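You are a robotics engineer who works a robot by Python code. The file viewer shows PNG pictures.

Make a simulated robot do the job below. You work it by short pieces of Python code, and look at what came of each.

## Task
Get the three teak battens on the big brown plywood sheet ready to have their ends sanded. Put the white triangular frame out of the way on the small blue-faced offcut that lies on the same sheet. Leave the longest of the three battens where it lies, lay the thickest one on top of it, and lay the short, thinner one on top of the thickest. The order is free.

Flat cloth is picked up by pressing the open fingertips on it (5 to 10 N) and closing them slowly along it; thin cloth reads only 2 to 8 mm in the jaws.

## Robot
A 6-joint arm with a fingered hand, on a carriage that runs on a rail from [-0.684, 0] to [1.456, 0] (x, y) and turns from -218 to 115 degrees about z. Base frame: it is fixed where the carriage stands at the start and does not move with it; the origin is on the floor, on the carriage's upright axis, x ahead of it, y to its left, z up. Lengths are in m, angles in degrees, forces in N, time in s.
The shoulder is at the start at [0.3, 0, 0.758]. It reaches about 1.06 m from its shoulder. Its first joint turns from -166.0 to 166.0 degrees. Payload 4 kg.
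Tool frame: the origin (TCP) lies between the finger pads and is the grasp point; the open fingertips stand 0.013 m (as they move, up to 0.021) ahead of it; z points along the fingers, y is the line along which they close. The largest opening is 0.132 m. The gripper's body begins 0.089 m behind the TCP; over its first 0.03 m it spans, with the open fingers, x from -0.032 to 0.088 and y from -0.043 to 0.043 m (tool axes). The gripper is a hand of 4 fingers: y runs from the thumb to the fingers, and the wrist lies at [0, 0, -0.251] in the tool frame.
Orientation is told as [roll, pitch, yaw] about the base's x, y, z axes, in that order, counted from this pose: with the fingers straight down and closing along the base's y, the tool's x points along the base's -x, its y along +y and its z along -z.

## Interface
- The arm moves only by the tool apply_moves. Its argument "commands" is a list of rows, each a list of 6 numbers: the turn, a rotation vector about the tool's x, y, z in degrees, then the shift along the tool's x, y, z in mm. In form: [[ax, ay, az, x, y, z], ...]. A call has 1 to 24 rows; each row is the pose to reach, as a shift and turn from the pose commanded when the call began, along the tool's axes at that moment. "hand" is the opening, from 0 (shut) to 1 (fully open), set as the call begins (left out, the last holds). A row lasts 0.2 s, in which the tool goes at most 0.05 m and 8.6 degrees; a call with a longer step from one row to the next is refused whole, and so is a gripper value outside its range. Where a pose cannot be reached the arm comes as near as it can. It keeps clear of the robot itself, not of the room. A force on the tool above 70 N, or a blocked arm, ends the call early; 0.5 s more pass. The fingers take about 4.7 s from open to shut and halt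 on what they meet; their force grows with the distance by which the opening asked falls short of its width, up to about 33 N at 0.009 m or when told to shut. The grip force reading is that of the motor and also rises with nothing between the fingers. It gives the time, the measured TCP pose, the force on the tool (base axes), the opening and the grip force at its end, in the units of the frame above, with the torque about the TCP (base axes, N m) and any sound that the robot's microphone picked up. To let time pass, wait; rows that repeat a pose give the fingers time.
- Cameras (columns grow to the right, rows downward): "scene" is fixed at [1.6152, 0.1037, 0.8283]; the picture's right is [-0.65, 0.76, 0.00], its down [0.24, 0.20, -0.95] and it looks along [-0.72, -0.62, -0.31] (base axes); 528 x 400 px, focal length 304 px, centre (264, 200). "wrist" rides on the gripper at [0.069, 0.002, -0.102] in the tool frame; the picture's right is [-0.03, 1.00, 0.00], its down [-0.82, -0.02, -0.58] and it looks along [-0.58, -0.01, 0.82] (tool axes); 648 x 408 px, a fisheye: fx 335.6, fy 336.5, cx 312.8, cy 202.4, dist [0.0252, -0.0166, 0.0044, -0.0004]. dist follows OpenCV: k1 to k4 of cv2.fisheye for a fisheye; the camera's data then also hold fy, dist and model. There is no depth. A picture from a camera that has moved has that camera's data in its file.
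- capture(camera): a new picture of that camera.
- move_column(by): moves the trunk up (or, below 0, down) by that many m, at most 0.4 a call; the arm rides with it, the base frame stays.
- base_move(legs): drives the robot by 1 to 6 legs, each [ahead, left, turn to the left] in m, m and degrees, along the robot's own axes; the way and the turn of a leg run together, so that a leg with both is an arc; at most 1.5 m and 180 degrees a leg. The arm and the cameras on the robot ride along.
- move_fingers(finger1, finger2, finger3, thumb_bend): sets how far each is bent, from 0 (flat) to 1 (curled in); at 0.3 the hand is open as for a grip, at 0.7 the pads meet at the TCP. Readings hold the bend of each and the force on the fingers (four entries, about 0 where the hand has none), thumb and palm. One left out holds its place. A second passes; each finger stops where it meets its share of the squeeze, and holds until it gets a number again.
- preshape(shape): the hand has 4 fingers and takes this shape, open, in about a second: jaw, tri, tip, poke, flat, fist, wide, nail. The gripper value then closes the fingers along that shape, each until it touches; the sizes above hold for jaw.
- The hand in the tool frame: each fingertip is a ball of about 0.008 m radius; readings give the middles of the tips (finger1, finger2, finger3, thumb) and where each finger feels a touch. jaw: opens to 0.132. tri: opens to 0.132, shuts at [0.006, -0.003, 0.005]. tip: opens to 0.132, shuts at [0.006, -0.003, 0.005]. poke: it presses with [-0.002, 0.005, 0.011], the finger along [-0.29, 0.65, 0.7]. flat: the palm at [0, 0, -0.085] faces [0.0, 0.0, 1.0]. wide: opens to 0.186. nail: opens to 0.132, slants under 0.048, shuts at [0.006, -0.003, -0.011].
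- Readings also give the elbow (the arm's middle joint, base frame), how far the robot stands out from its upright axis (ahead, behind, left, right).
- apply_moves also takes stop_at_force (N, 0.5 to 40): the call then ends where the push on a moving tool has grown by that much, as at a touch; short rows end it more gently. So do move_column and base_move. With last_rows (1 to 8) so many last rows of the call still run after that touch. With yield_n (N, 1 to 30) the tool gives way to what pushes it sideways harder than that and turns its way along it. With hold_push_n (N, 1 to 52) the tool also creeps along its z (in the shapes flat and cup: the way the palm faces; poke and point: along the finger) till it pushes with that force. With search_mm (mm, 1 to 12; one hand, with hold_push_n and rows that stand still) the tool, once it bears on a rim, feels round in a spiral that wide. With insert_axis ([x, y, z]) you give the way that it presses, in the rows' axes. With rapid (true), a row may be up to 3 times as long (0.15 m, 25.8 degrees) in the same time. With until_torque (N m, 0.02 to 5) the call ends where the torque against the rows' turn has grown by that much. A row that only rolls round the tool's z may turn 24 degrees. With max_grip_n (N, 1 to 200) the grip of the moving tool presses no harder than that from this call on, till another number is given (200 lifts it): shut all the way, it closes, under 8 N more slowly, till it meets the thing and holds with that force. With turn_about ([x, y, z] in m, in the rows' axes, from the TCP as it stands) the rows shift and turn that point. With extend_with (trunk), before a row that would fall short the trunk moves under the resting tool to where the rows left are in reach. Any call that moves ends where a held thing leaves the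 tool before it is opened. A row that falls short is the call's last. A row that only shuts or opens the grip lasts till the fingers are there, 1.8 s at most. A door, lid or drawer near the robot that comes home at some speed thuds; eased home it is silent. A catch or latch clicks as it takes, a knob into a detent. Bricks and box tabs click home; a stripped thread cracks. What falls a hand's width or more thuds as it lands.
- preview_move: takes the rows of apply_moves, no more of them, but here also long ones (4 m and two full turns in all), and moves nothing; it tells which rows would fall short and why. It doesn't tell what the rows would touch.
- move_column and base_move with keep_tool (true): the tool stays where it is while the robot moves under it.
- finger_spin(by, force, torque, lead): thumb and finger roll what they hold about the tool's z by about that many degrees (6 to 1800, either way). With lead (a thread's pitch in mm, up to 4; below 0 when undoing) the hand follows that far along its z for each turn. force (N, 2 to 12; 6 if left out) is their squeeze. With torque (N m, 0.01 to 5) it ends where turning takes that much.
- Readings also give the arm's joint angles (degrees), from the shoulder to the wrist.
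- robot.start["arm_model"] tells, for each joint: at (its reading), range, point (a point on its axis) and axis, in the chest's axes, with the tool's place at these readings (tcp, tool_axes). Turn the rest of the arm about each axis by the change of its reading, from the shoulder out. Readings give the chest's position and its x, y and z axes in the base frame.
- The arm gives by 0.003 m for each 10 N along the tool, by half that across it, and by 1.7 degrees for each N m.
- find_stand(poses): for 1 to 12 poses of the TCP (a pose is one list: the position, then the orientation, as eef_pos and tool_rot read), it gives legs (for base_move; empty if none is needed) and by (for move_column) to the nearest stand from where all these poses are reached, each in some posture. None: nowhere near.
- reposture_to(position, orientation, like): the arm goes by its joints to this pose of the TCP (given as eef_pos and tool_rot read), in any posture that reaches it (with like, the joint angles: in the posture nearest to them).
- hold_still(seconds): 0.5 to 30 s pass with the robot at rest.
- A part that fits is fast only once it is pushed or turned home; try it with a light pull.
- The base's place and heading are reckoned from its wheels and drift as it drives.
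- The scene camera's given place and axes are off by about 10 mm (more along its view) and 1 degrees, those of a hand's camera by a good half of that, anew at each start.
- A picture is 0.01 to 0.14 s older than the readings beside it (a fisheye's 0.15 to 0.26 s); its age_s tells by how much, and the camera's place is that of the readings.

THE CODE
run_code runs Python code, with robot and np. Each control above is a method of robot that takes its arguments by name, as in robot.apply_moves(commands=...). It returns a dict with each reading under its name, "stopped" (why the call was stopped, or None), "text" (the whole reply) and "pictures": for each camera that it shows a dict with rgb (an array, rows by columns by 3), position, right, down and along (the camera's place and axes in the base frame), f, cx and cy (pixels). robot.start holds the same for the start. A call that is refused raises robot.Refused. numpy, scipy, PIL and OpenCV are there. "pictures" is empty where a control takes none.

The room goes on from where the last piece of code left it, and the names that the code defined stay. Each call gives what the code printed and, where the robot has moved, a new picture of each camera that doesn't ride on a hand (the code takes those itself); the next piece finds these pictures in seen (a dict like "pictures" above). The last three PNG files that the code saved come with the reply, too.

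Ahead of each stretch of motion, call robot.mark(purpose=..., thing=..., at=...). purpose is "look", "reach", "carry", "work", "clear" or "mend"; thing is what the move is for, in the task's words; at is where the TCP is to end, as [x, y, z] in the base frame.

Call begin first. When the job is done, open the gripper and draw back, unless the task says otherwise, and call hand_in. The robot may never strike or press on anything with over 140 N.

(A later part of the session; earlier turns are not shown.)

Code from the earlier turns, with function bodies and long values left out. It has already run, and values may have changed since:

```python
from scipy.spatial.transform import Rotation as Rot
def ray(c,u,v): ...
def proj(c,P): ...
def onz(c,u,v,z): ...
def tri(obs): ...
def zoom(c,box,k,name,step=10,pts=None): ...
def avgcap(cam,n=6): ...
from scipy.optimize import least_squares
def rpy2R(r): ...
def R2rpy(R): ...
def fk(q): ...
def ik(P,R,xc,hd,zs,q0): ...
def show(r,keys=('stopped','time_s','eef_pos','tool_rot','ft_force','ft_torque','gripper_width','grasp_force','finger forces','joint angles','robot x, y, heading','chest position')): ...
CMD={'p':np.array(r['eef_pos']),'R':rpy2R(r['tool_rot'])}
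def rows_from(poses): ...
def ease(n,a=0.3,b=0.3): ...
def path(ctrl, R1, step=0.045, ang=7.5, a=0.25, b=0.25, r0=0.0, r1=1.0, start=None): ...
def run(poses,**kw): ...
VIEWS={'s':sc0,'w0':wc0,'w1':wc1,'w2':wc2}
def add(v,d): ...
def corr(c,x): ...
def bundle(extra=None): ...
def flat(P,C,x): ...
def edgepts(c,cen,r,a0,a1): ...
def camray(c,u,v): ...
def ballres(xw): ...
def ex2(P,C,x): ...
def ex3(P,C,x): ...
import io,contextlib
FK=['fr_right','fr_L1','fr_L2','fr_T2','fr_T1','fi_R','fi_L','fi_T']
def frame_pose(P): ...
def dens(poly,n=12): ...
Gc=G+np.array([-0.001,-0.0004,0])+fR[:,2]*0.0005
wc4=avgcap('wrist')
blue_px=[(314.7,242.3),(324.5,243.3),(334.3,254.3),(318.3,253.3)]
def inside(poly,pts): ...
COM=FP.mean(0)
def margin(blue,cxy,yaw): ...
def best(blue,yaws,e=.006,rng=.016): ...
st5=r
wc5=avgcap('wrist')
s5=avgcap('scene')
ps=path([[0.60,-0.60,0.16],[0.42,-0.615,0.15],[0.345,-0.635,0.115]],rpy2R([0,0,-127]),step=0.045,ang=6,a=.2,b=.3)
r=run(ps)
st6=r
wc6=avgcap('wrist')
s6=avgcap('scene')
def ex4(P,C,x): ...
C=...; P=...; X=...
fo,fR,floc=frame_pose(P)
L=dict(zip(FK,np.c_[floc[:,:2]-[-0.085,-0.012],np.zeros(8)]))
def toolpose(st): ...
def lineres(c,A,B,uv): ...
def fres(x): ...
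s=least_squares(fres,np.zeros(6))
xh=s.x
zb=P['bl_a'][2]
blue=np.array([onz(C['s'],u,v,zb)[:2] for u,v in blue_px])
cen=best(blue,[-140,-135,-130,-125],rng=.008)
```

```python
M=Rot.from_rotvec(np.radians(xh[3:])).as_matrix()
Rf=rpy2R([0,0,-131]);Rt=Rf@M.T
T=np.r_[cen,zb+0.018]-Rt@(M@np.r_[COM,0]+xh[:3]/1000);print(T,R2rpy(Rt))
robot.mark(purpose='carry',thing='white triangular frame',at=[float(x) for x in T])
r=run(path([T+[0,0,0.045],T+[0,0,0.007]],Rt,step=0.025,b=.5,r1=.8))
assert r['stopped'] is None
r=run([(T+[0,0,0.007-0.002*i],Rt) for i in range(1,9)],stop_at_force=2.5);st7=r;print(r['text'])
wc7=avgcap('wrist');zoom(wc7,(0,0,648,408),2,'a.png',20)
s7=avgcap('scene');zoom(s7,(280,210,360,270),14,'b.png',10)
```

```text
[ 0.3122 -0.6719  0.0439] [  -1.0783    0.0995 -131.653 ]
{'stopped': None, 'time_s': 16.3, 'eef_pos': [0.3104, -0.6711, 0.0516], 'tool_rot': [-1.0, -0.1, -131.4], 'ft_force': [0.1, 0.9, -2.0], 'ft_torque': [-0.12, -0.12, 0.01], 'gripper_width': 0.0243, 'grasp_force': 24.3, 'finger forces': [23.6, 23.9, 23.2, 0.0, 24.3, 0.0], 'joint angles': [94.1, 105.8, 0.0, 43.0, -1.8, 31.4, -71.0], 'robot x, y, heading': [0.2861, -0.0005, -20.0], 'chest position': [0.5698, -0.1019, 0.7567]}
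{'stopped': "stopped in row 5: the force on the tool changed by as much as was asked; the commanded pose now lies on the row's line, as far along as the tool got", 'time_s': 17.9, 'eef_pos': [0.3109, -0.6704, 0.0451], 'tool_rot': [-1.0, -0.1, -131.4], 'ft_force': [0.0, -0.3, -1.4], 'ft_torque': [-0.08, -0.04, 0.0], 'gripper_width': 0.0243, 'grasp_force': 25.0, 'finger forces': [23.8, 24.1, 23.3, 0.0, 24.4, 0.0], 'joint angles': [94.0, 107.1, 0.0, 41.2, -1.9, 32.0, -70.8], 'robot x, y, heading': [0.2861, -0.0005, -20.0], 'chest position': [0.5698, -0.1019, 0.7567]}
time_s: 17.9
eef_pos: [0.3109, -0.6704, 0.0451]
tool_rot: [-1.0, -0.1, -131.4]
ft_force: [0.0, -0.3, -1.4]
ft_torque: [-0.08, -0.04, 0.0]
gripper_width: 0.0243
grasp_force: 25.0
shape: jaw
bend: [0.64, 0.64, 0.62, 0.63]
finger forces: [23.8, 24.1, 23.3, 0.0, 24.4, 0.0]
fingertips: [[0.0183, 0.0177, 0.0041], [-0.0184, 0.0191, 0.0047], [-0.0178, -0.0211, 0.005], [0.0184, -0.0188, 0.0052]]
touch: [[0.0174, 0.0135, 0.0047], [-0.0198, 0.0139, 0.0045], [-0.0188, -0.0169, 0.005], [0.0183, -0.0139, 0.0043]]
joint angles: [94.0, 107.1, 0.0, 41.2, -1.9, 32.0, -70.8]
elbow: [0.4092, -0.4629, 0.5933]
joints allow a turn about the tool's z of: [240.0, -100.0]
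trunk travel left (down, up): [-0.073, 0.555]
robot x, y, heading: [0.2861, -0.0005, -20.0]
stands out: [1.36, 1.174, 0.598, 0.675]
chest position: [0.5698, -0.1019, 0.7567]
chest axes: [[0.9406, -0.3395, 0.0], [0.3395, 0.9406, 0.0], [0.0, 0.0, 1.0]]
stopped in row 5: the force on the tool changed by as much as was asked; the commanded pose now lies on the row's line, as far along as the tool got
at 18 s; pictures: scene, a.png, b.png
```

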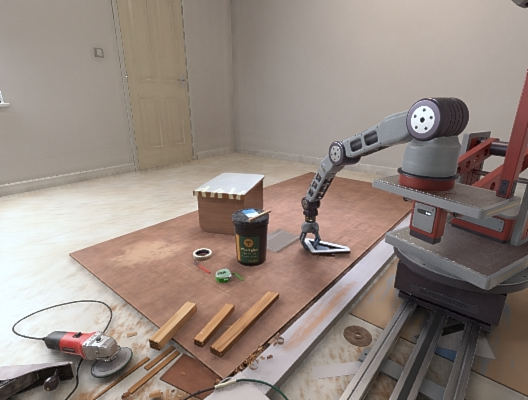

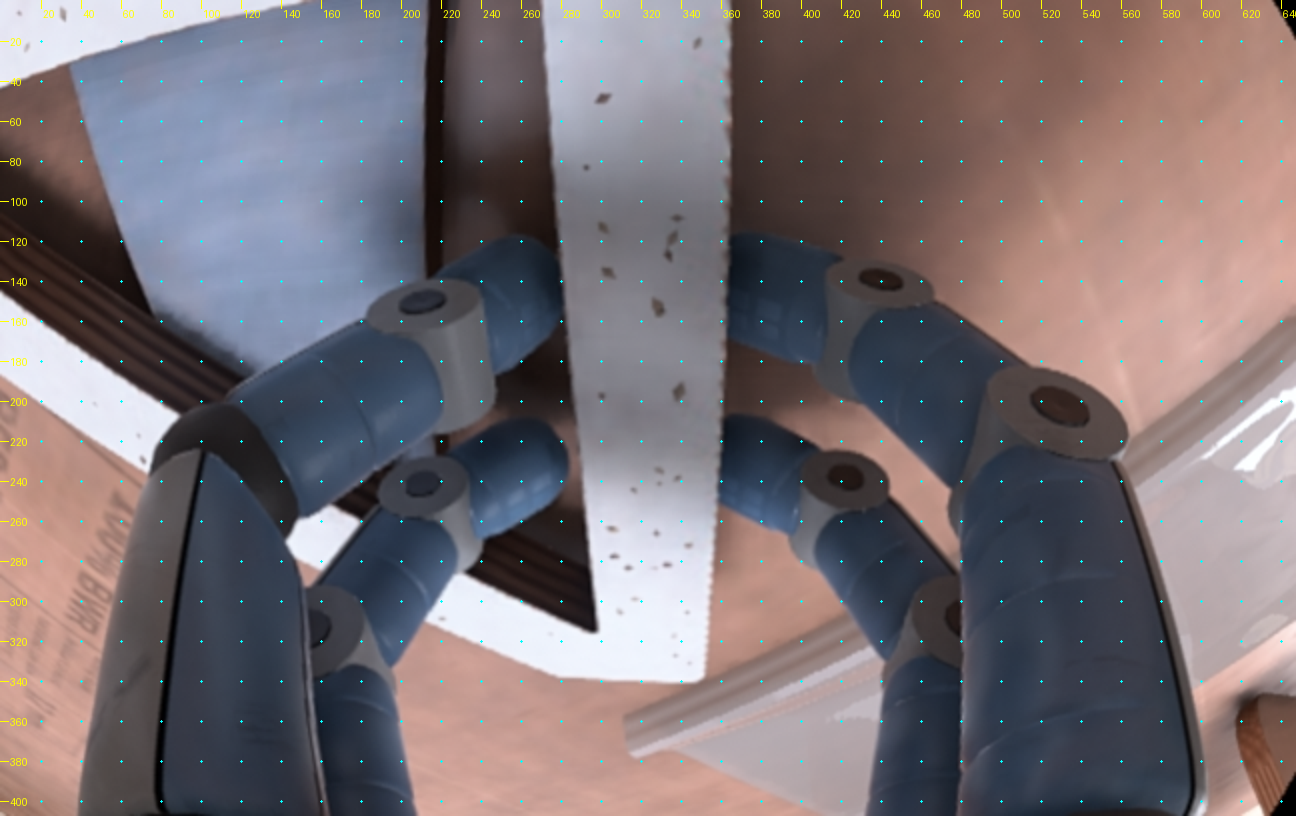

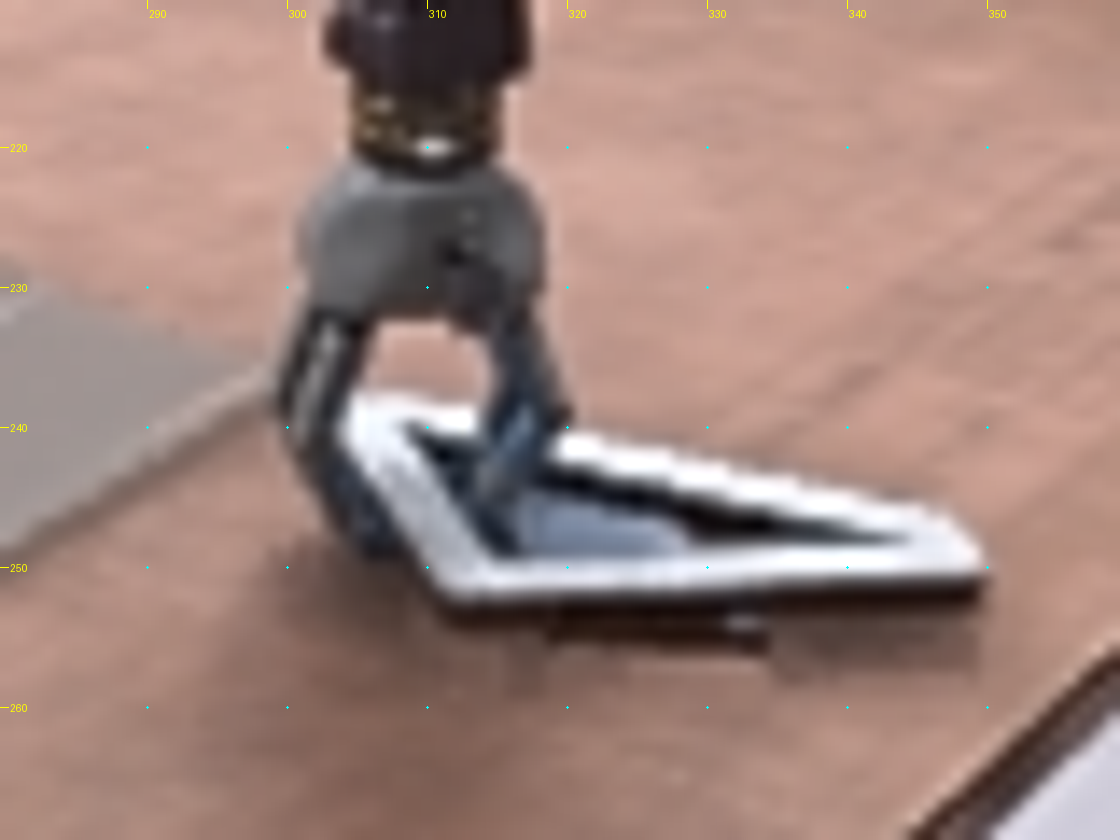

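```python
CMD['p']=np.array([T[0],T[1],r['eef_pos'][2]]);CMD['R']=Rt
robot.mark(purpose='clear',thing='white triangular frame',at=[0.40,-0.645,0.30])
r=run([(CMD['p'].copy(),Rt)],hand=0.34)
assert r['gripper_width']>0.038
p=CMD['p'].copy()
ps=path([p+[0,0,0.12],p+[0,0,0.2],[0.40,-0.645,0.30]],rpy2R([0,0,-162]),step=0.045,ang=8,a=.4,b=.15,r0=.2)
r=run(ps);st8=r
wc8=avgcap('wrist');zoom(wc8,(0,0,648,408),2,'a.png',20)
s8=avgcap('scene');zoom(s8,(280,210,360,270),14,'b.png',10)
```

```text
{'stopped': None, 'time_s': 19.2, 'eef_pos': [0.3106, -0.6707, 0.0457], 'tool_rot': [-1.2, 0.0, -131.4], 'ft_force': [-0.3, 0.0, 0.1], 'ft_torque': [-0.02, -0.01, 0.04], 'gripper_width': 0.0451, 'grasp_force': 0.1, 'finger forces': [0.0, 0.0, 0.1, 0.0, 0.0, 0.0], 'joint angles': [94.1, 107.1, 0.0, 41.2, -2.2, 32.1, -70.6], 'robot x, y, heading': [0.2861, -0.0005, -20.0], 'chest position': [0.5698, -0.1019, 0.7567]}
{'stopped': None, 'time_s': 21.3, 'eef_pos': [0.4009, -0.6414, 0.3001], 'tool_rot': [-0.1, -0.2, -162.2], 'ft_force': [0.1, 0.3, 0.0], 'ft_torque': [0.02, 0.03, -0.02], 'gripper_width': 0.045, 'grasp_force': 0.1, 'finger forces': [0.0, 0.0, 0.1, 0.1, 0.1, 0.0], 'joint angles': [87.3, 66.2, 0.0, 94.5, -0.4, 19.4, -34.6], 'robot x, y, heading': [0.2861, -0.0005, -20.0], 'chest position': [0.5697, -0.1019, 0.7566]}
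at 21 s; pictures: scene, a.png, b.png
```

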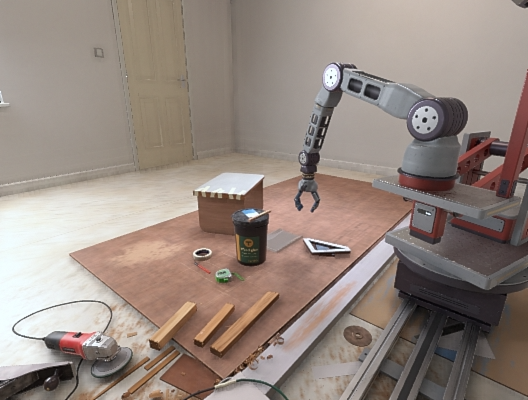

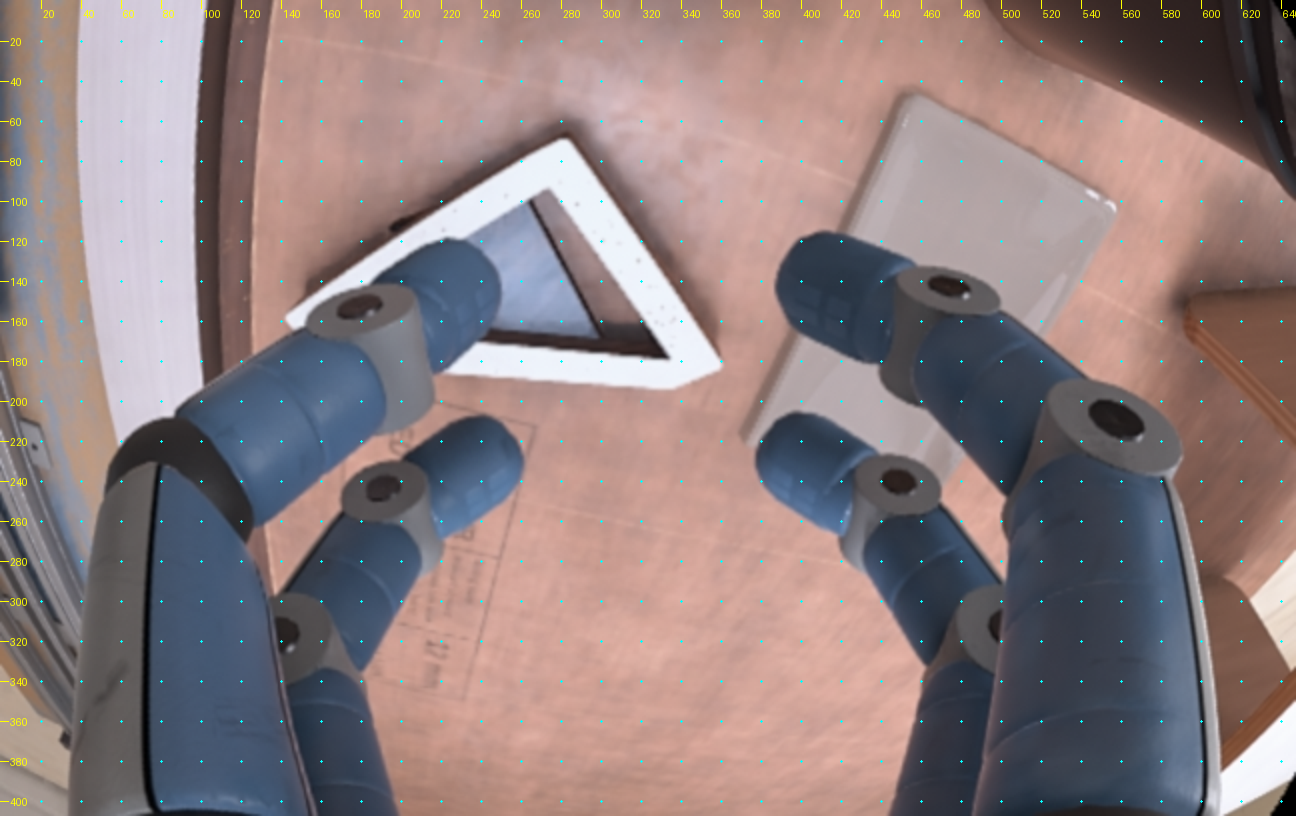

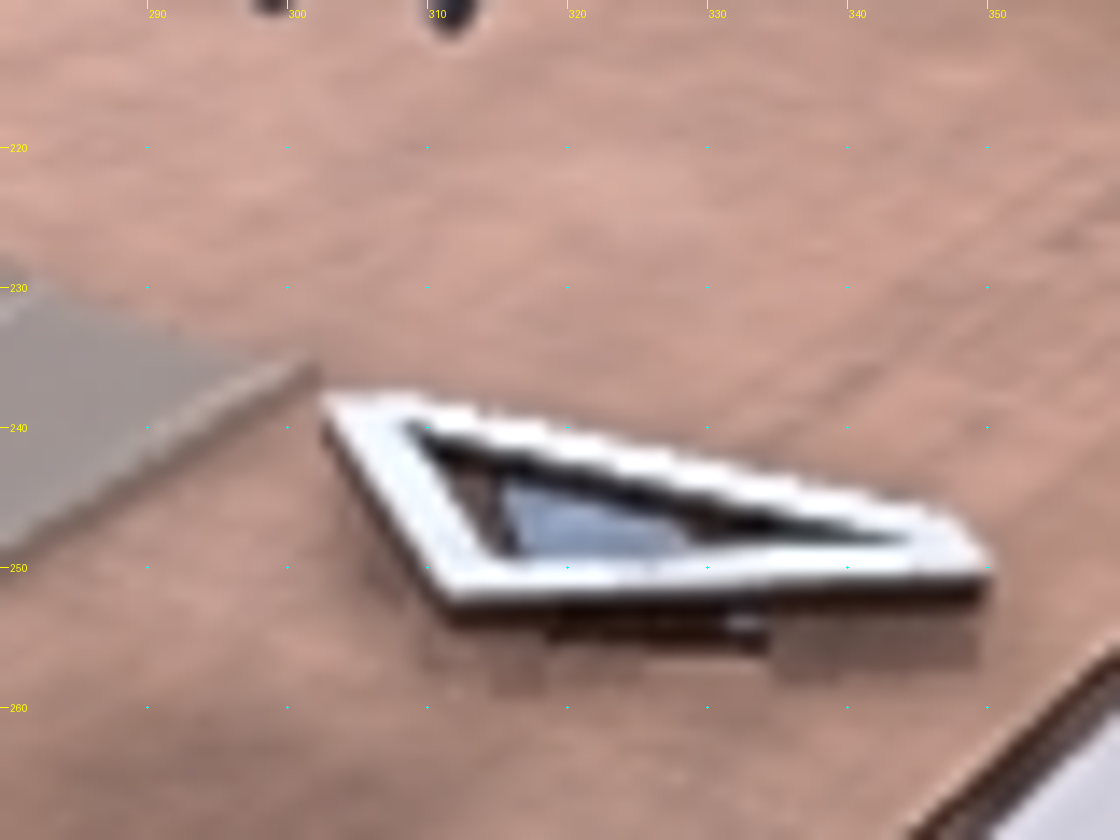

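```python
Ps,e=tri([(C['s'],249,220),(C['w0'],118,33),(C['w1'],177,6)]);print('stick near end',Ps,e)
Pf=onz(C['s'],270,210.5,Ps[2]);print('stick far end',Pf)
assert Ps[2]<0.26 and max(Ps[1],Pf[1])<-0.74
robot.mark(purpose='reach',thing='thickest batten',at=[1.07,-0.642,0.30])
d=0.67;h=np.radians(19.9)
r=robot.base_move(legs=[[float(d*np.cos(h)),float(d*np.sin(h)),0]]);show(r);st9=r
CMD={'p':np.array(r['eef_pos']),'R':rpy2R(r['tool_rot'])}
wc9=avgcap('wrist');c9=corr(wc9,X[6:12])
def quad(n): return dens([P[n+s] for s in('_nl','_nr','_fr','_fl','_nl')])
zoom(c9,(100,0,460,260),4,'a.png',10,pts=[quad(n) for n in('long','short','thick')])
```

```text
stick near end [ 0.6579 -0.7969  0.2743] [0.003216115526562681, 0.002688957053166621, 0.0005554745861996266]
stick far end [ 0.4995 -0.795   0.2743]
Traceback (most recent call last):
  File "code21", line 4, in <module>
    assert Ps[2]<0.26 and max(Ps[1],Pf[1])<-0.74
           ^^^^^^^^^^^^^^^^^^^^^^^^^^^^^^^^^^^^^
AssertionError
at 21 s; pictures: none, as the robot has not moved
```

```python
rim=onz(C['w0'],134,8,0.265);print('rim',rim)
assert rim[1]<-0.74
robot.mark(purpose='reach',thing='thickest batten',at=[1.07,-0.642,0.30])
d=0.67;h=np.radians(19.9)
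r=robot.base_move(legs=[[float(d*np.cos(h)),float(d*np.sin(h)),0]]);show(r);st9=r
CMD={'p':np.array(r['eef_pos']),'R':rpy2R(r['tool_rot'])}
wc9=avgcap('wrist');c9=corr(wc9,X[6:12])
def quad(n): return dens([P[n+s] for s in('_nl','_nr','_fr','_fl','_nl')])
zoom(c9,(100,0,460,260),4,'a.png',10,pts=[quad(n) for n in('long','short','thick')])
```

```text
rim [ 0.604  -0.7464  0.265 ]
{'stopped': None, 'time_s': 24.8, 'eef_pos': [1.0647, -0.6442, 0.2995], 'tool_rot': [-0.1, -0.1, -162.2], 'ft_force': [0.1, 0.1, -0.1], 'ft_torque': [-0.01, 0.04, 0.0], 'gripper_width': 0.045, 'grasp_force': 0.1, 'finger forces': [0.1, 0.1, 0.0, 0.0, 0.0, 0.0], 'joint angles': [87.3, 66.2, 0.0, 94.3, -0.2, 19.6, -34.9], 'robot x, y, heading': [0.9551, -0.0034, -19.8], 'chest position': [1.2334, -0.1032, 0.7571]}
at 25 s; pictures: scene, a.png
```

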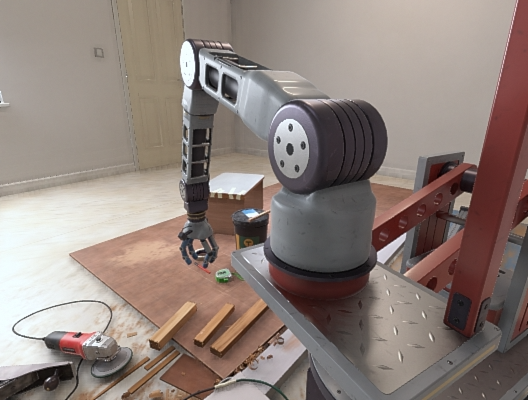

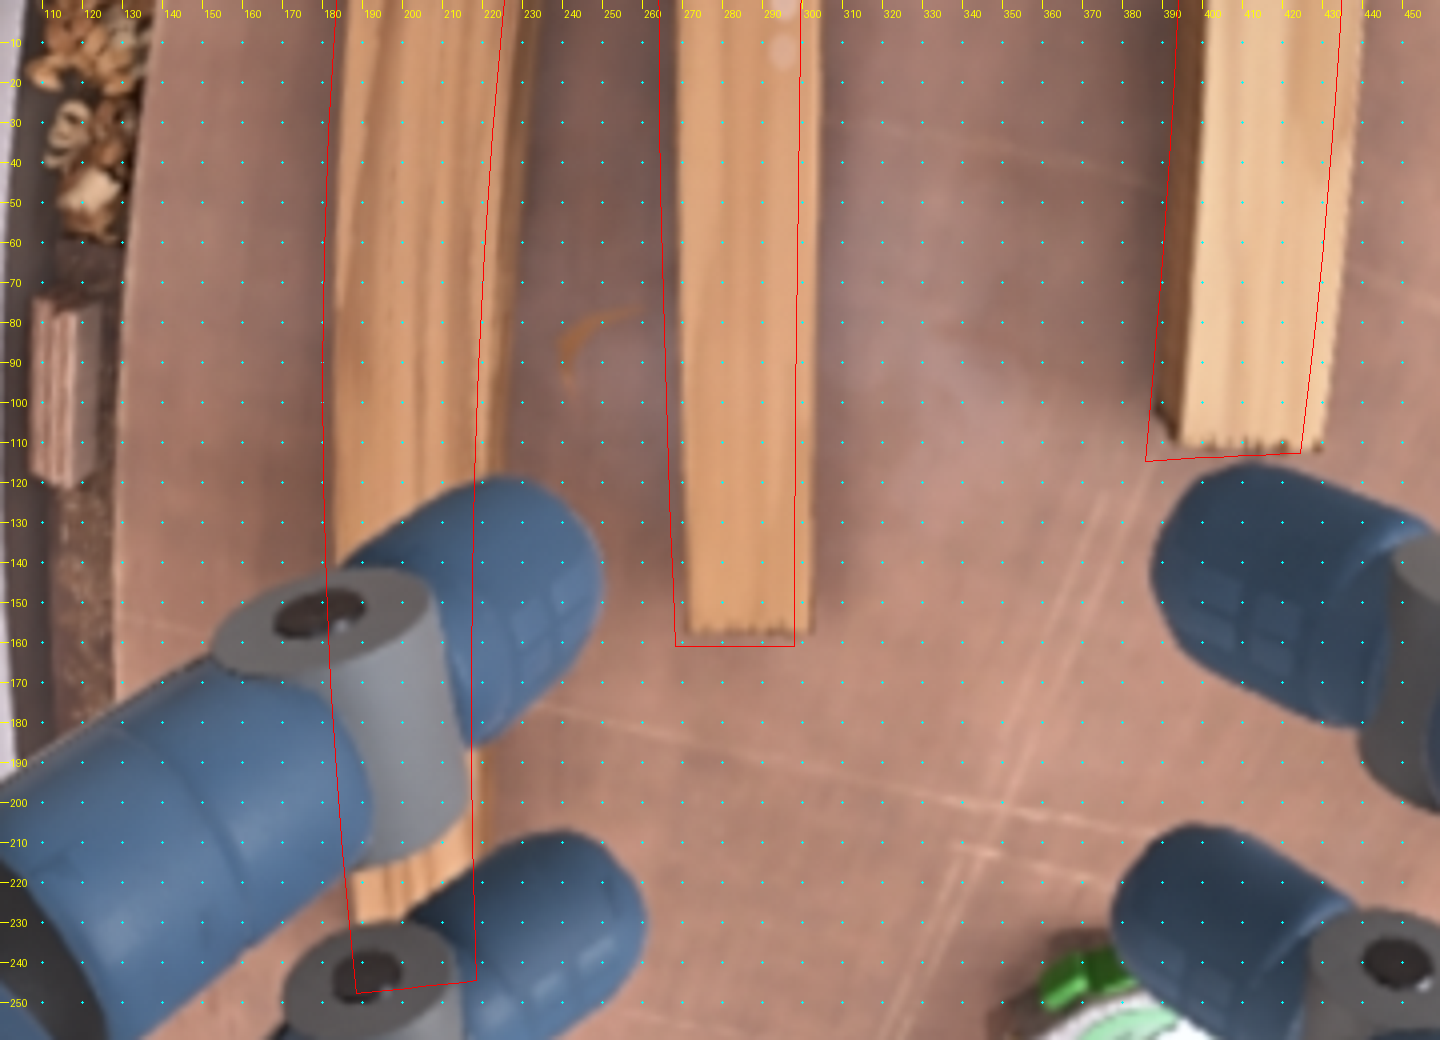

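```python
ZT,ZL,ZSH,ZS=0.0565,0.0478,0.046,0.021
now={'short_fr':onz(c9,271.3,158,ZSH),'short_fl':onz(c9,302.5,158,ZSH),'thick_fr':onz(c9,394.7,111.3,ZT),'thick_fl':onz(c9,430.3,112.3,ZT),'thick_frb':onz(c9,387.3,103,ZS)}
for k in now: print(k,now[k],now[k]-P[k])
def edge(c,pts,z):
    A=np.array([onz(c,u,v,z) for u,v in pts]);return A
print('thick R',edge(c9,[(401.7,2),(395,108)],ZT),'thick L',edge(c9,[(440.7,2),(430.7,108)],ZT))
print('long R',edge(c9,[(186,2),(183.3,135),(187.5,222)],ZL),'long L',edge(c9,[(229,2),(221.3,115),(219.5,205)],ZL))
off=np.array([0.005,-0.004,0])
cT=np.mean([P['thick'+s] for s in('_nl','_nr','_fr','_fl')],0)+off;print(cT)
pre=np.r_[cT[:2],0.115];Rg=rpy2R([0,0,-162])
robot.mark(purpose='reach',thing='thickest batten',at=[float(cT[0]),float(cT[1]),0.046])
ps=path([pre+[0,0,0.08],pre],Rg,step=0.04)
print(robot.preview_move(commands=rows_from(ps+[(np.r_[cT[:2],0.044],Rg)]))['text'])
r=run(ps,hand=0.52);st10=r
wc10=avgcap('wrist');c10=corr(wc10,X[6:12]);zoom(c10,(0,0,648,408),2,'a.png',20,pts=[quad(n)+off for n in('long','short','thick')])
zoom(c10,(60,0,400,340),4,'b.png',10)
```

```text
short_fr [ 0.9354 -0.6285  0.046 ] [ 0.005  -0.0024  0.0001]
short_fl [ 0.9457 -0.664   0.046 ] [ 0.0056 -0.004   0.0001]
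thick_fr [ 1.0354 -0.742   0.0565] [ 0.0071 -0.0074  0.0008]
thick_fl [ 1.0479 -0.7806  0.0565] [ 0.0028 -0.0059 -0.0001]
thick_frb [ 1.0325 -0.7417  0.021 ] [ 0.0016 -0.0015 -0.    ]
thick R [[ 1.1458 -0.7068  0.0565]
 [ 1.039  -0.7408  0.0565]] thick L [[ 1.1616 -0.7436  0.0565]
 [ 1.0526 -0.7788  0.0565]]
long R [[ 1.0901 -0.5009  0.0478]
 [ 0.9386 -0.5198  0.0478]
 [ 0.8066 -0.535   0.0478]] long L [[ 1.0978 -0.5458  0.0478]
 [ 0.9745 -0.5616  0.0478]
 [ 0.8498 -0.577   0.0478]]
[ 1.1437 -0.7268  0.0562]
every row is in reach
fingertips at the last pose, as now bent (base frame): [[1.171, -0.75, 0.039], [1.137, -0.76, 0.039], [1.118, -0.703, 0.039], [1.152, -0.692, 0.039]]
{'stopped': None, 'time_s': 26.6, 'eef_pos': [1.1445, -0.7267, 0.1143], 'tool_rot': [-0.2, 0.0, -162.2], 'ft_force': [-0.8, -0.4, -0.4], 'ft_torque': [0.03, 0.0, -0.03], 'gripper_width': 0.0682, 'grasp_force': 0.1, 'finger forces': [0.1, 0.0, 0.0, 0.1, 0.1, 0.0], 'joint angles': [78.1, 95.3, 0.0, 56.6, 0.0, 28.3, -25.8], 'robot x, y, heading': [0.9527, -0.0017, -19.8], 'chest position': [1.234, -0.1029, 0.758]}
at 27 s; pictures: scene, a.png, b.png
```

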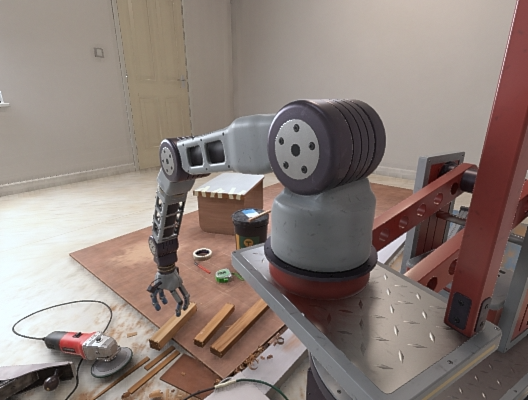

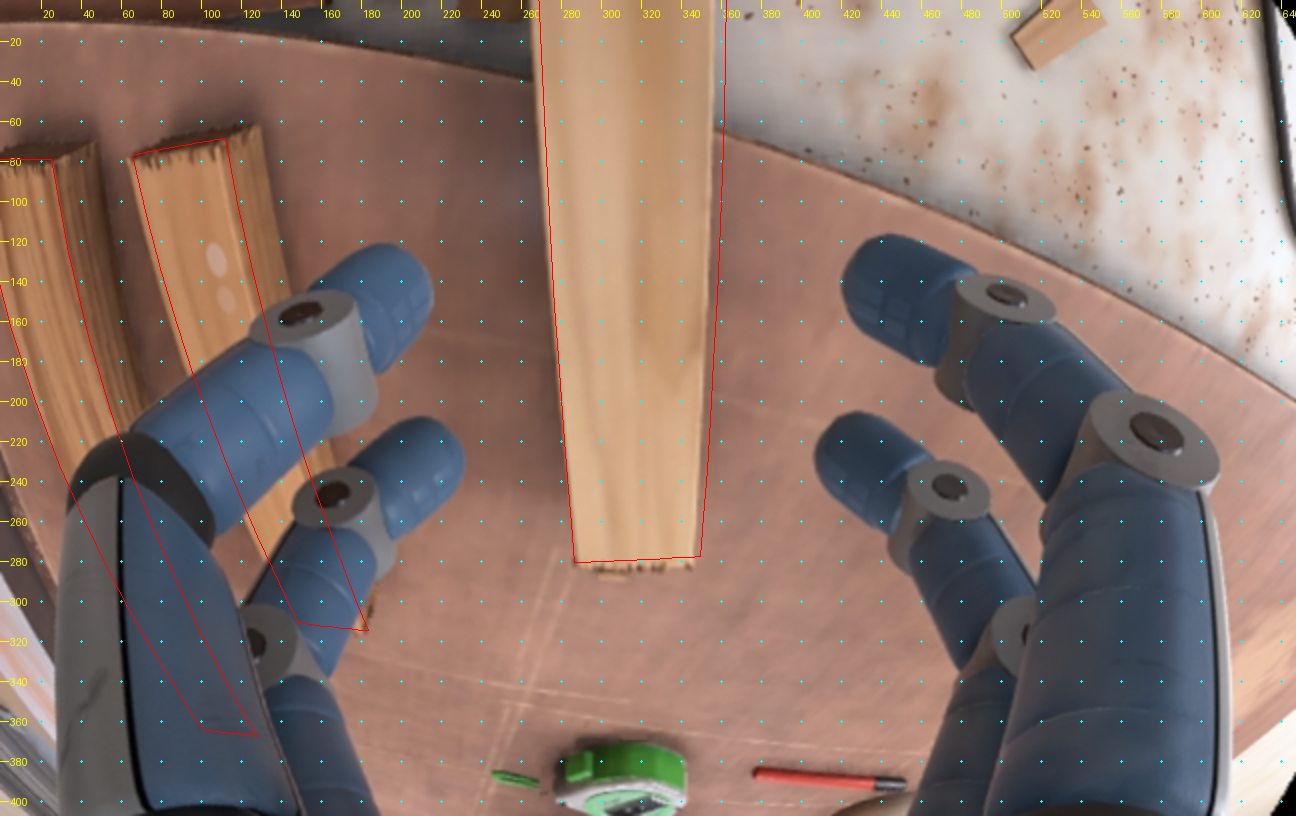

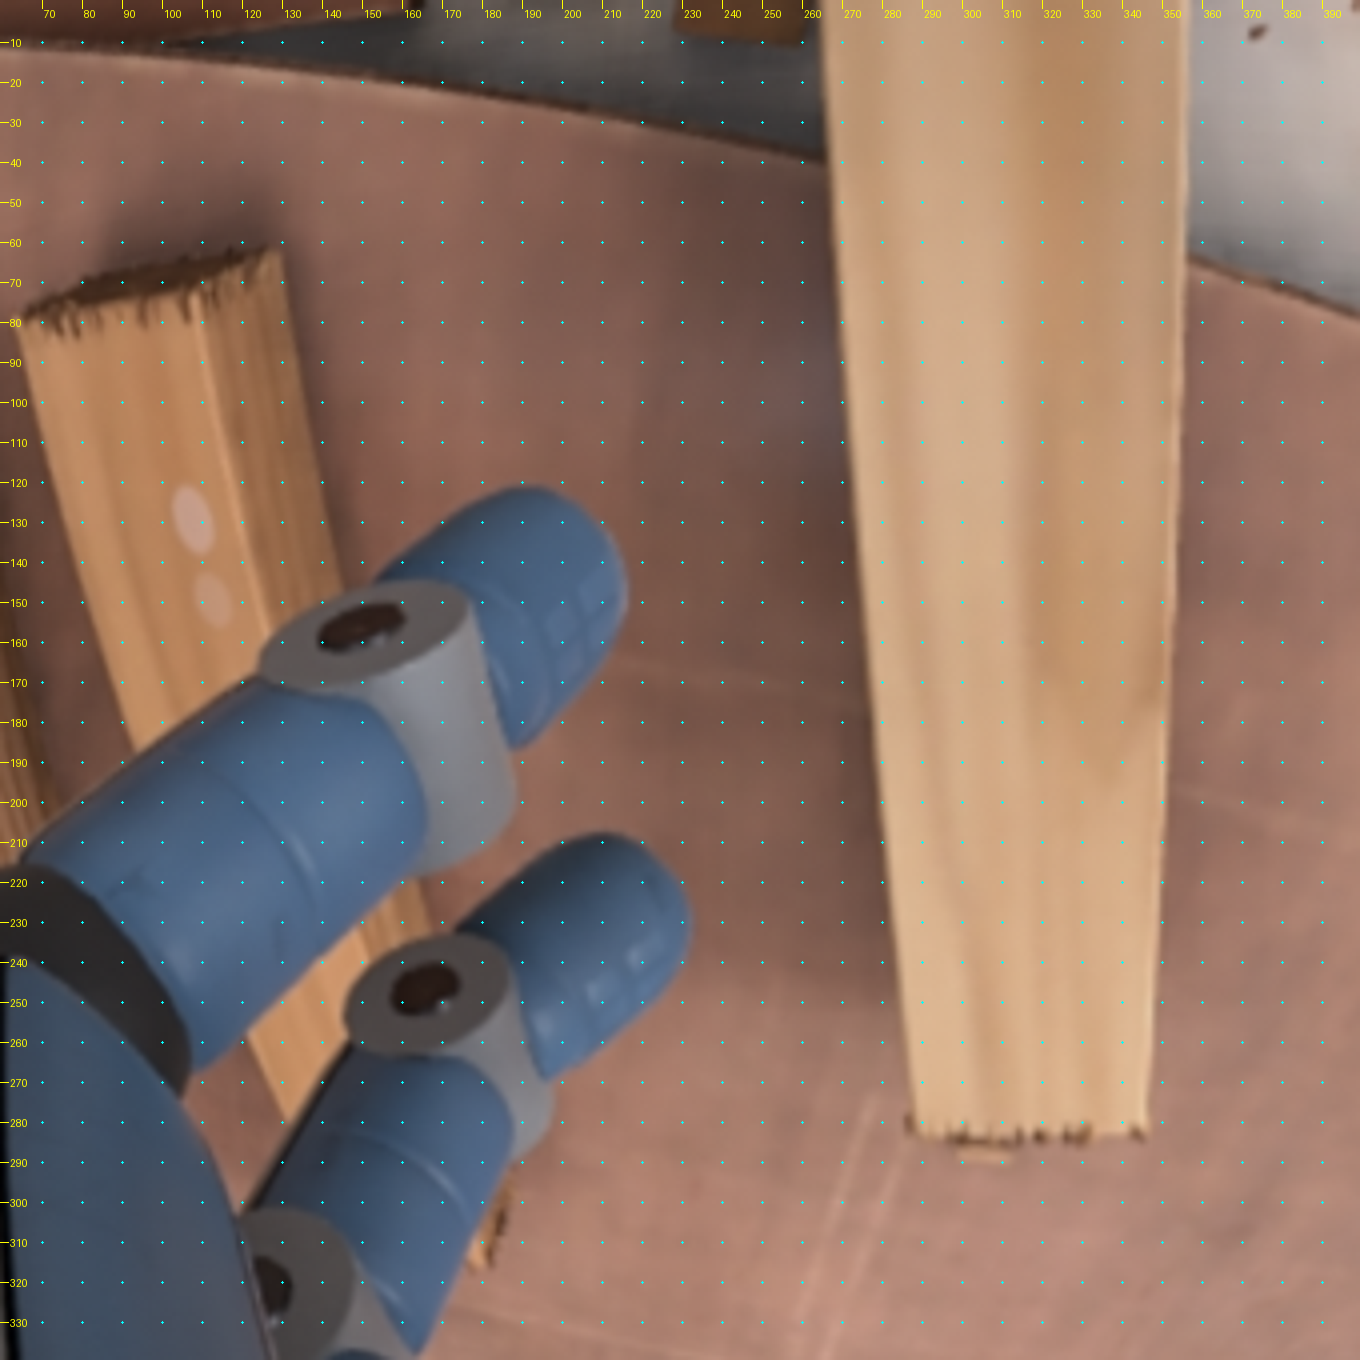

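```python
A=edge(c10,[(264.5,2),(276.7,170),(287.3,280)],ZT);B=edge(c10,[(357,2),(352,170),(346.7,280)],ZT)
mid=(A+B)/2;ax=mid[0]-mid[2];ax/=np.linalg.norm(ax);nrm=np.array([-ax[1],ax[0],0]);yaw=np.degrees(np.arctan2(ax[1],ax[0]))
endf=onz(c10,317,284,ZT);print(mid,yaw,(A-B)@nrm,endf)
cT=mid[1]+ax*((endf-mid[1])@ax+0.107);print(cT)
print('short near',onz(c10,63,79.5,ZSH),onz(c10,109,72,ZSH),'long nl',onz(c10,24,83,ZL))
Rg=rpy2R([0,0,yaw-180]);G=np.r_[cT[:2],0.045]
robot.mark(purpose='reach',thing='thickest batten',at=[float(x) for x in G])
r=run(path([G],Rg,step=0.022,b=.5))
assert r['stopped'] is None and np.linalg.norm(r['ft_force'])<3
r=run([(G,Rg)],hand=0.0,max_grip_n=20);st11=r;print(r['fingertips'],r.get('touch'))
wc11=avgcap('wrist');zoom(wc11,(0,0,648,408),2,'a.png',20)
```

```text
[[ 1.2034 -0.7058  0.0565]
 [ 1.123  -0.7315  0.0565]
 [ 1.0412 -0.758   0.0565]] 17.820499223213844 [0.0397 0.0397 0.0407] [ 1.0373 -0.7592  0.0565]
[ 1.1391 -0.7263  0.0565]
short near [ 1.1372 -0.574   0.046 ] [ 1.1464 -0.6079  0.046 ] long nl [ 1.1315 -0.5405  0.0478]
{'stopped': None, 'time_s': 27.7, 'eef_pos': [1.14, -0.725, 0.0441], 'tool_rot': [-0.2, 0.0, -162.2], 'ft_force': [0.6, 0.0, -0.7], 'ft_torque': [0.02, 0.01, 0.0], 'gripper_width': 0.0682, 'grasp_force': 0.2, 'finger forces': [0.1, 0.0, 0.1, 0.0, 0.1, 0.0], 'joint angles': [78.6, 108.0, 0.0, 38.9, 0.0, 33.3, -26.3], 'robot x, y, heading': [0.9527, -0.0017, -19.8], 'chest position': [1.234, -0.1029, 0.758]}
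{'stopped': None, 'time_s': 29.8, 'eef_pos': [1.1401, -0.7249, 0.0439], 'tool_rot': [-0.1, 0.0, -162.2], 'ft_force': [-0.1, 0.1, 0.3], 'ft_torque': [0.01, -0.05, 0.0], 'gripper_width': 0.0349, 'grasp_force': 19.8, 'finger forces': [17.5, 17.0, 16.5, 0.1, 18.3, 0.0], 'joint angles': [78.6, 107.9, 0.0, 39.1, 0.1, 33.1, -26.3], 'robot x, y, heading': [0.9527, -0.0017, -19.8], 'chest position': [1.234, -0.1029, 0.758]}
[[0.0181, 0.0259, 0.0053], [-0.0183, 0.0265, 0.0061], [-0.0189, -0.0241, 0.006], [0.018, -0.0237, 0.0048]] [[0.018, 0.0211, 0.0052], [-0.0178, 0.0215, 0.0056], [-0.0188, -0.0196, 0.0048], [0.0181, -0.019, 0.0053]]
at 30 s; pictures: scene, a.png
```

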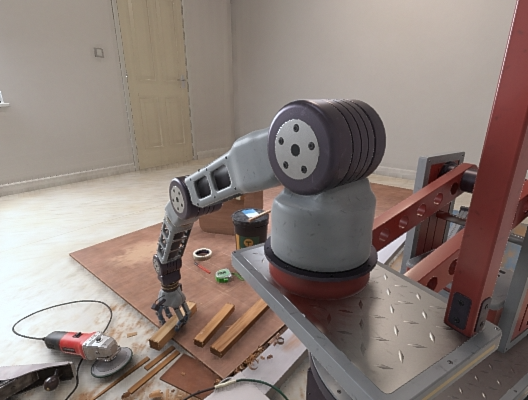

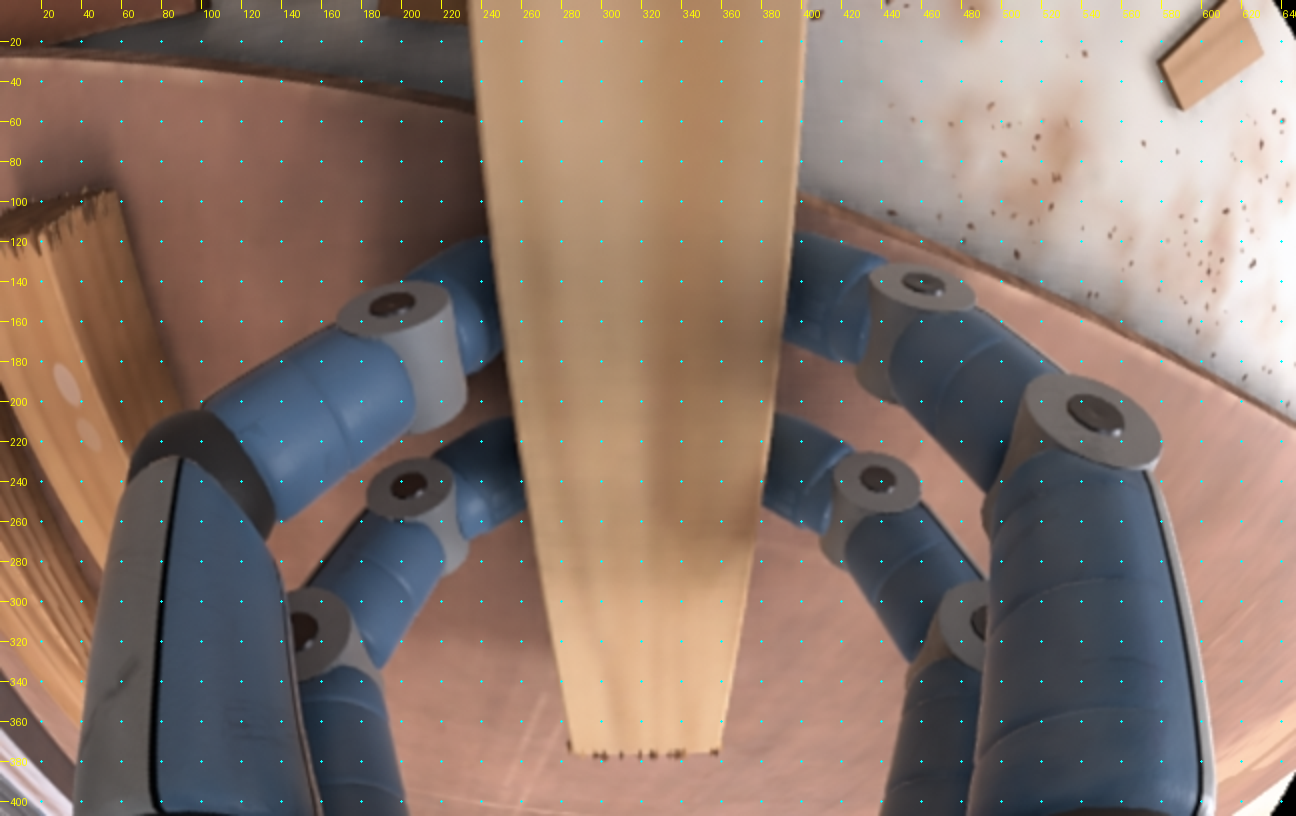

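```python
cL=np.array([0.949,-0.5405]);RL=rpy2R([0,0,7.0-180])
robot.mark(purpose='carry',thing='thickest batten',at=[0.949,-0.5405,0.071])
ps=path([G+[0,0,0.075],[1.09,-0.68,0.13],[1.0,-0.598,0.125]],rpy2R([0,0,-171]),step=0.04,a=.4,b=.15,r0=.15)
r=run(ps);st12=r
wc12=avgcap('wrist');c12=corr(wc12,X[6:12]);zoom(c12,(0,0,648,408),2,'a.png',20)
zoom(c12,(60,0,420,408),3,'b.png',10)
```

```text
{'stopped': None, 'time_s': 31.7, 'eef_pos': [0.9991, -0.5999, 0.1278], 'tool_rot': [-0.1, 0.0, -170.9], 'ft_force': [0.7, -0.4, -1.3], 'ft_torque': [-0.04, 0.0, -0.01], 'gripper_width': 0.0349, 'grasp_force': 20.3, 'finger forces': [17.5, 17.2, 17.0, 0.1, 17.8, 0.1], 'joint angles': [95.3, 87.5, 0.0, 79.4, -0.5, 13.0, -33.7], 'robot x, y, heading': [0.9527, -0.0017, -19.8], 'chest position': [1.234, -0.1029, 0.758]}
at 32 s; pictures: scene, a.png, b.png
```

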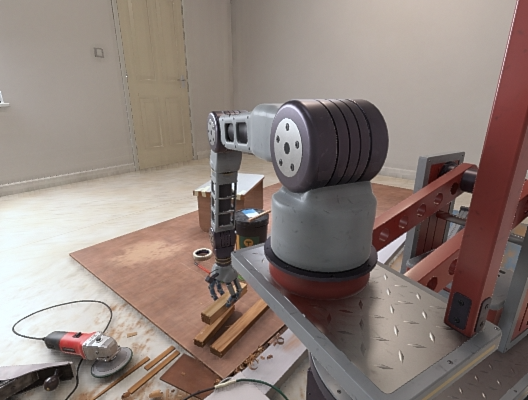

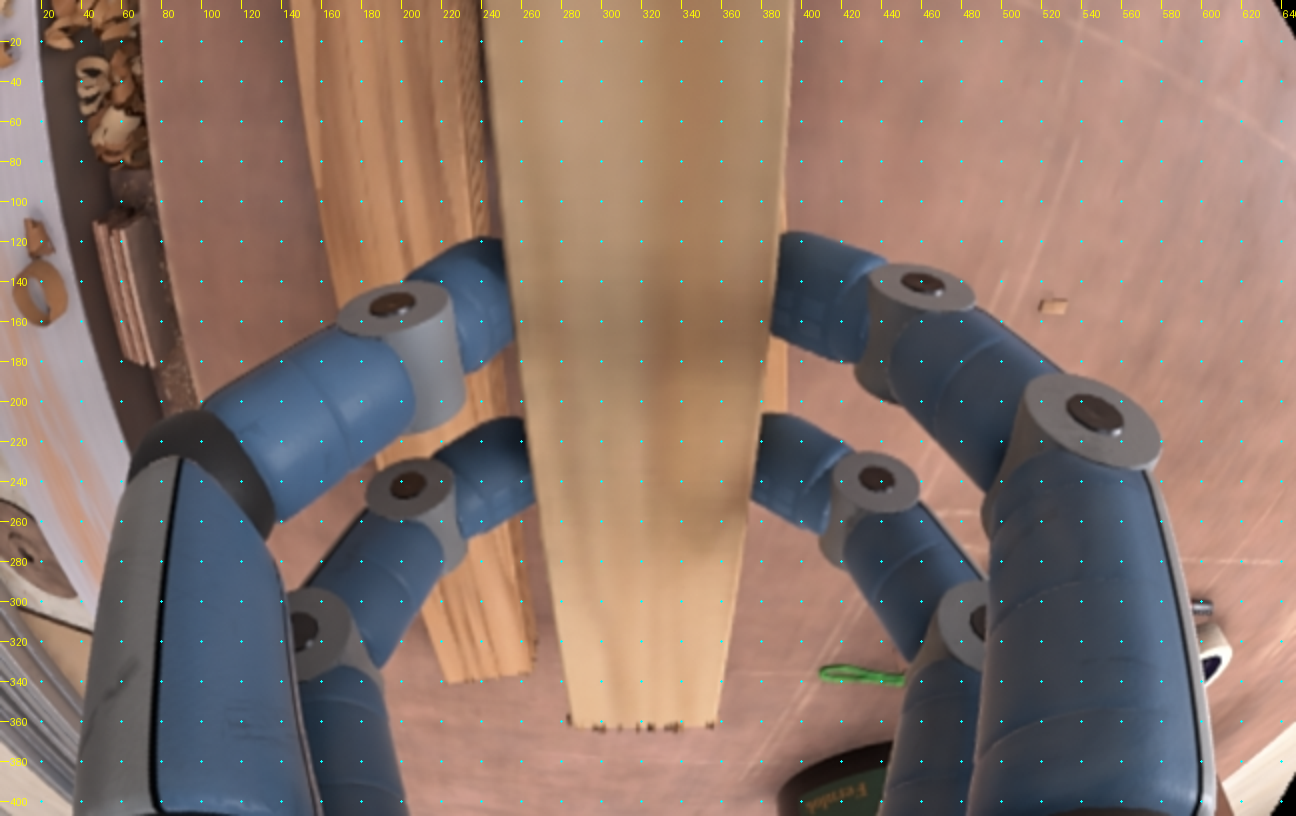

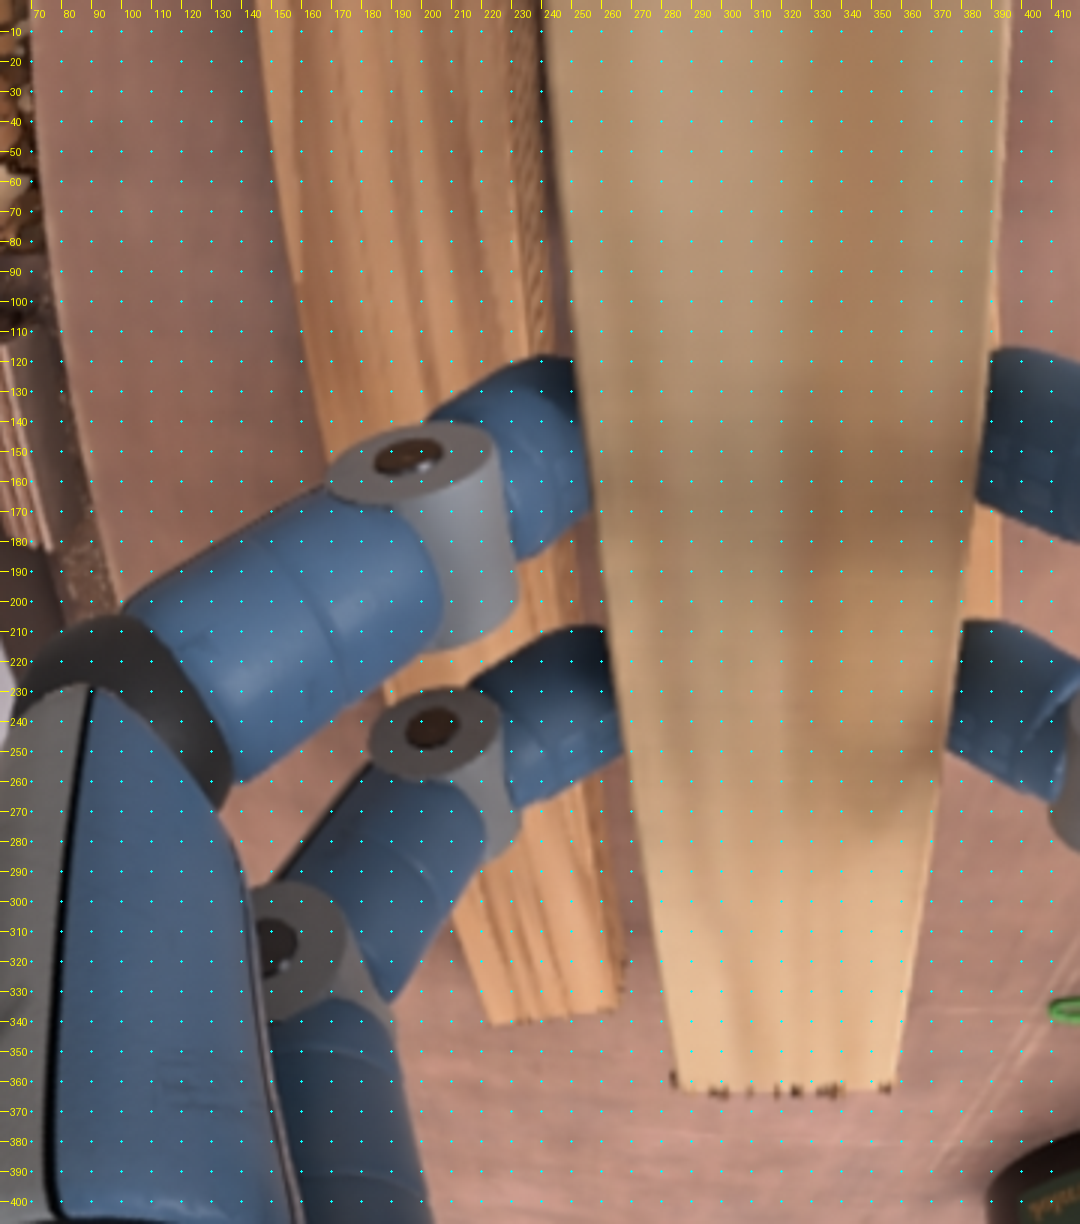

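```python
def toolcam(c,st):
    p,R=toolpose(st);d=dict(c);d['position']=R.T@(c['position']-p)
    for k in('right','down','along'): d[k]=R.T@c[k]
    return d
def inhand(c,st,Lp,Rp,end,w):
    ct=toolcam(c,st)
    def f(x):
        M=Rot.from_rotvec(np.radians([0,x[3],x[4]])).as_matrix();t=x[:3]/1000;o=[]
        for pts,s in((Lp,-1),(Rp,1)):
            for uv in pts:o.append(lineres(ct,t+M@[-.1,s*w/2,0],t+M@[.1,s*w/2,0],uv))
        o.append(lineres(ct,t+M@[-.107,-.02,0],t+M@[-.107,.02,0],end));return o
    s=least_squares(f,np.zeros(5));print('top centre mm, pitch, yaw',s.x,np.round(s.fun,1));return s.x
c11=corr(wc11,X[6:12])
inhand(c11,st11,[(234,2),(244,116),(284,373)],[(402.5,2),(396,114),(360,373)],(322,377),.04)
xt=inhand(c12,st12,[(241.3,2),(251.7,118),(267.7,250),(285,360)],[(397,2),(389.7,116),(375,248),(358.3,360)],(322,364),.04)
A=edge(c12,[(145,2),(167,145),(187.5,230),(223,339)],ZL);B=edge(c12,[(227.5,2),(234.5,110),(243,200),(262,334)],ZL);print(A,B)
w=robot.capture(camera='wrist');print(w['text']);zoom(w['pictures']['wrist'],(60,0,420,408),2,'b.png',10)
s12=avgcap('scene');zoom(s12,(180,260,280,365),10,'a.png',10)
```

```text
top centre mm, pitch, yaw [  2.3392   0.1676 -13.7532  -1.464    0.1403] [ 0.2 -0.3  0.1 -0.1  0.1 -0.  -0. ]
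top centre mm, pitch, yaw [-1.8365  0.694  -5.1335 -0.9442  0.3867] [-0.2  0.2  0.  -0.1  0.2 -0.1 -0.4  0.3  0. ]
[[ 1.0543 -0.5011  0.0478]
 [ 0.969  -0.5113  0.0478]
 [ 0.9019 -0.5192  0.0478]
 [ 0.7566 -0.5375  0.0478]] [[ 1.0541 -0.5471  0.0478]
 [ 0.9951 -0.5538  0.0478]
 [ 0.9342 -0.5602  0.0478]
 [ 0.7762 -0.5773  0.0478]]
taken
at 32 s; pictures: b.png, a.png
```

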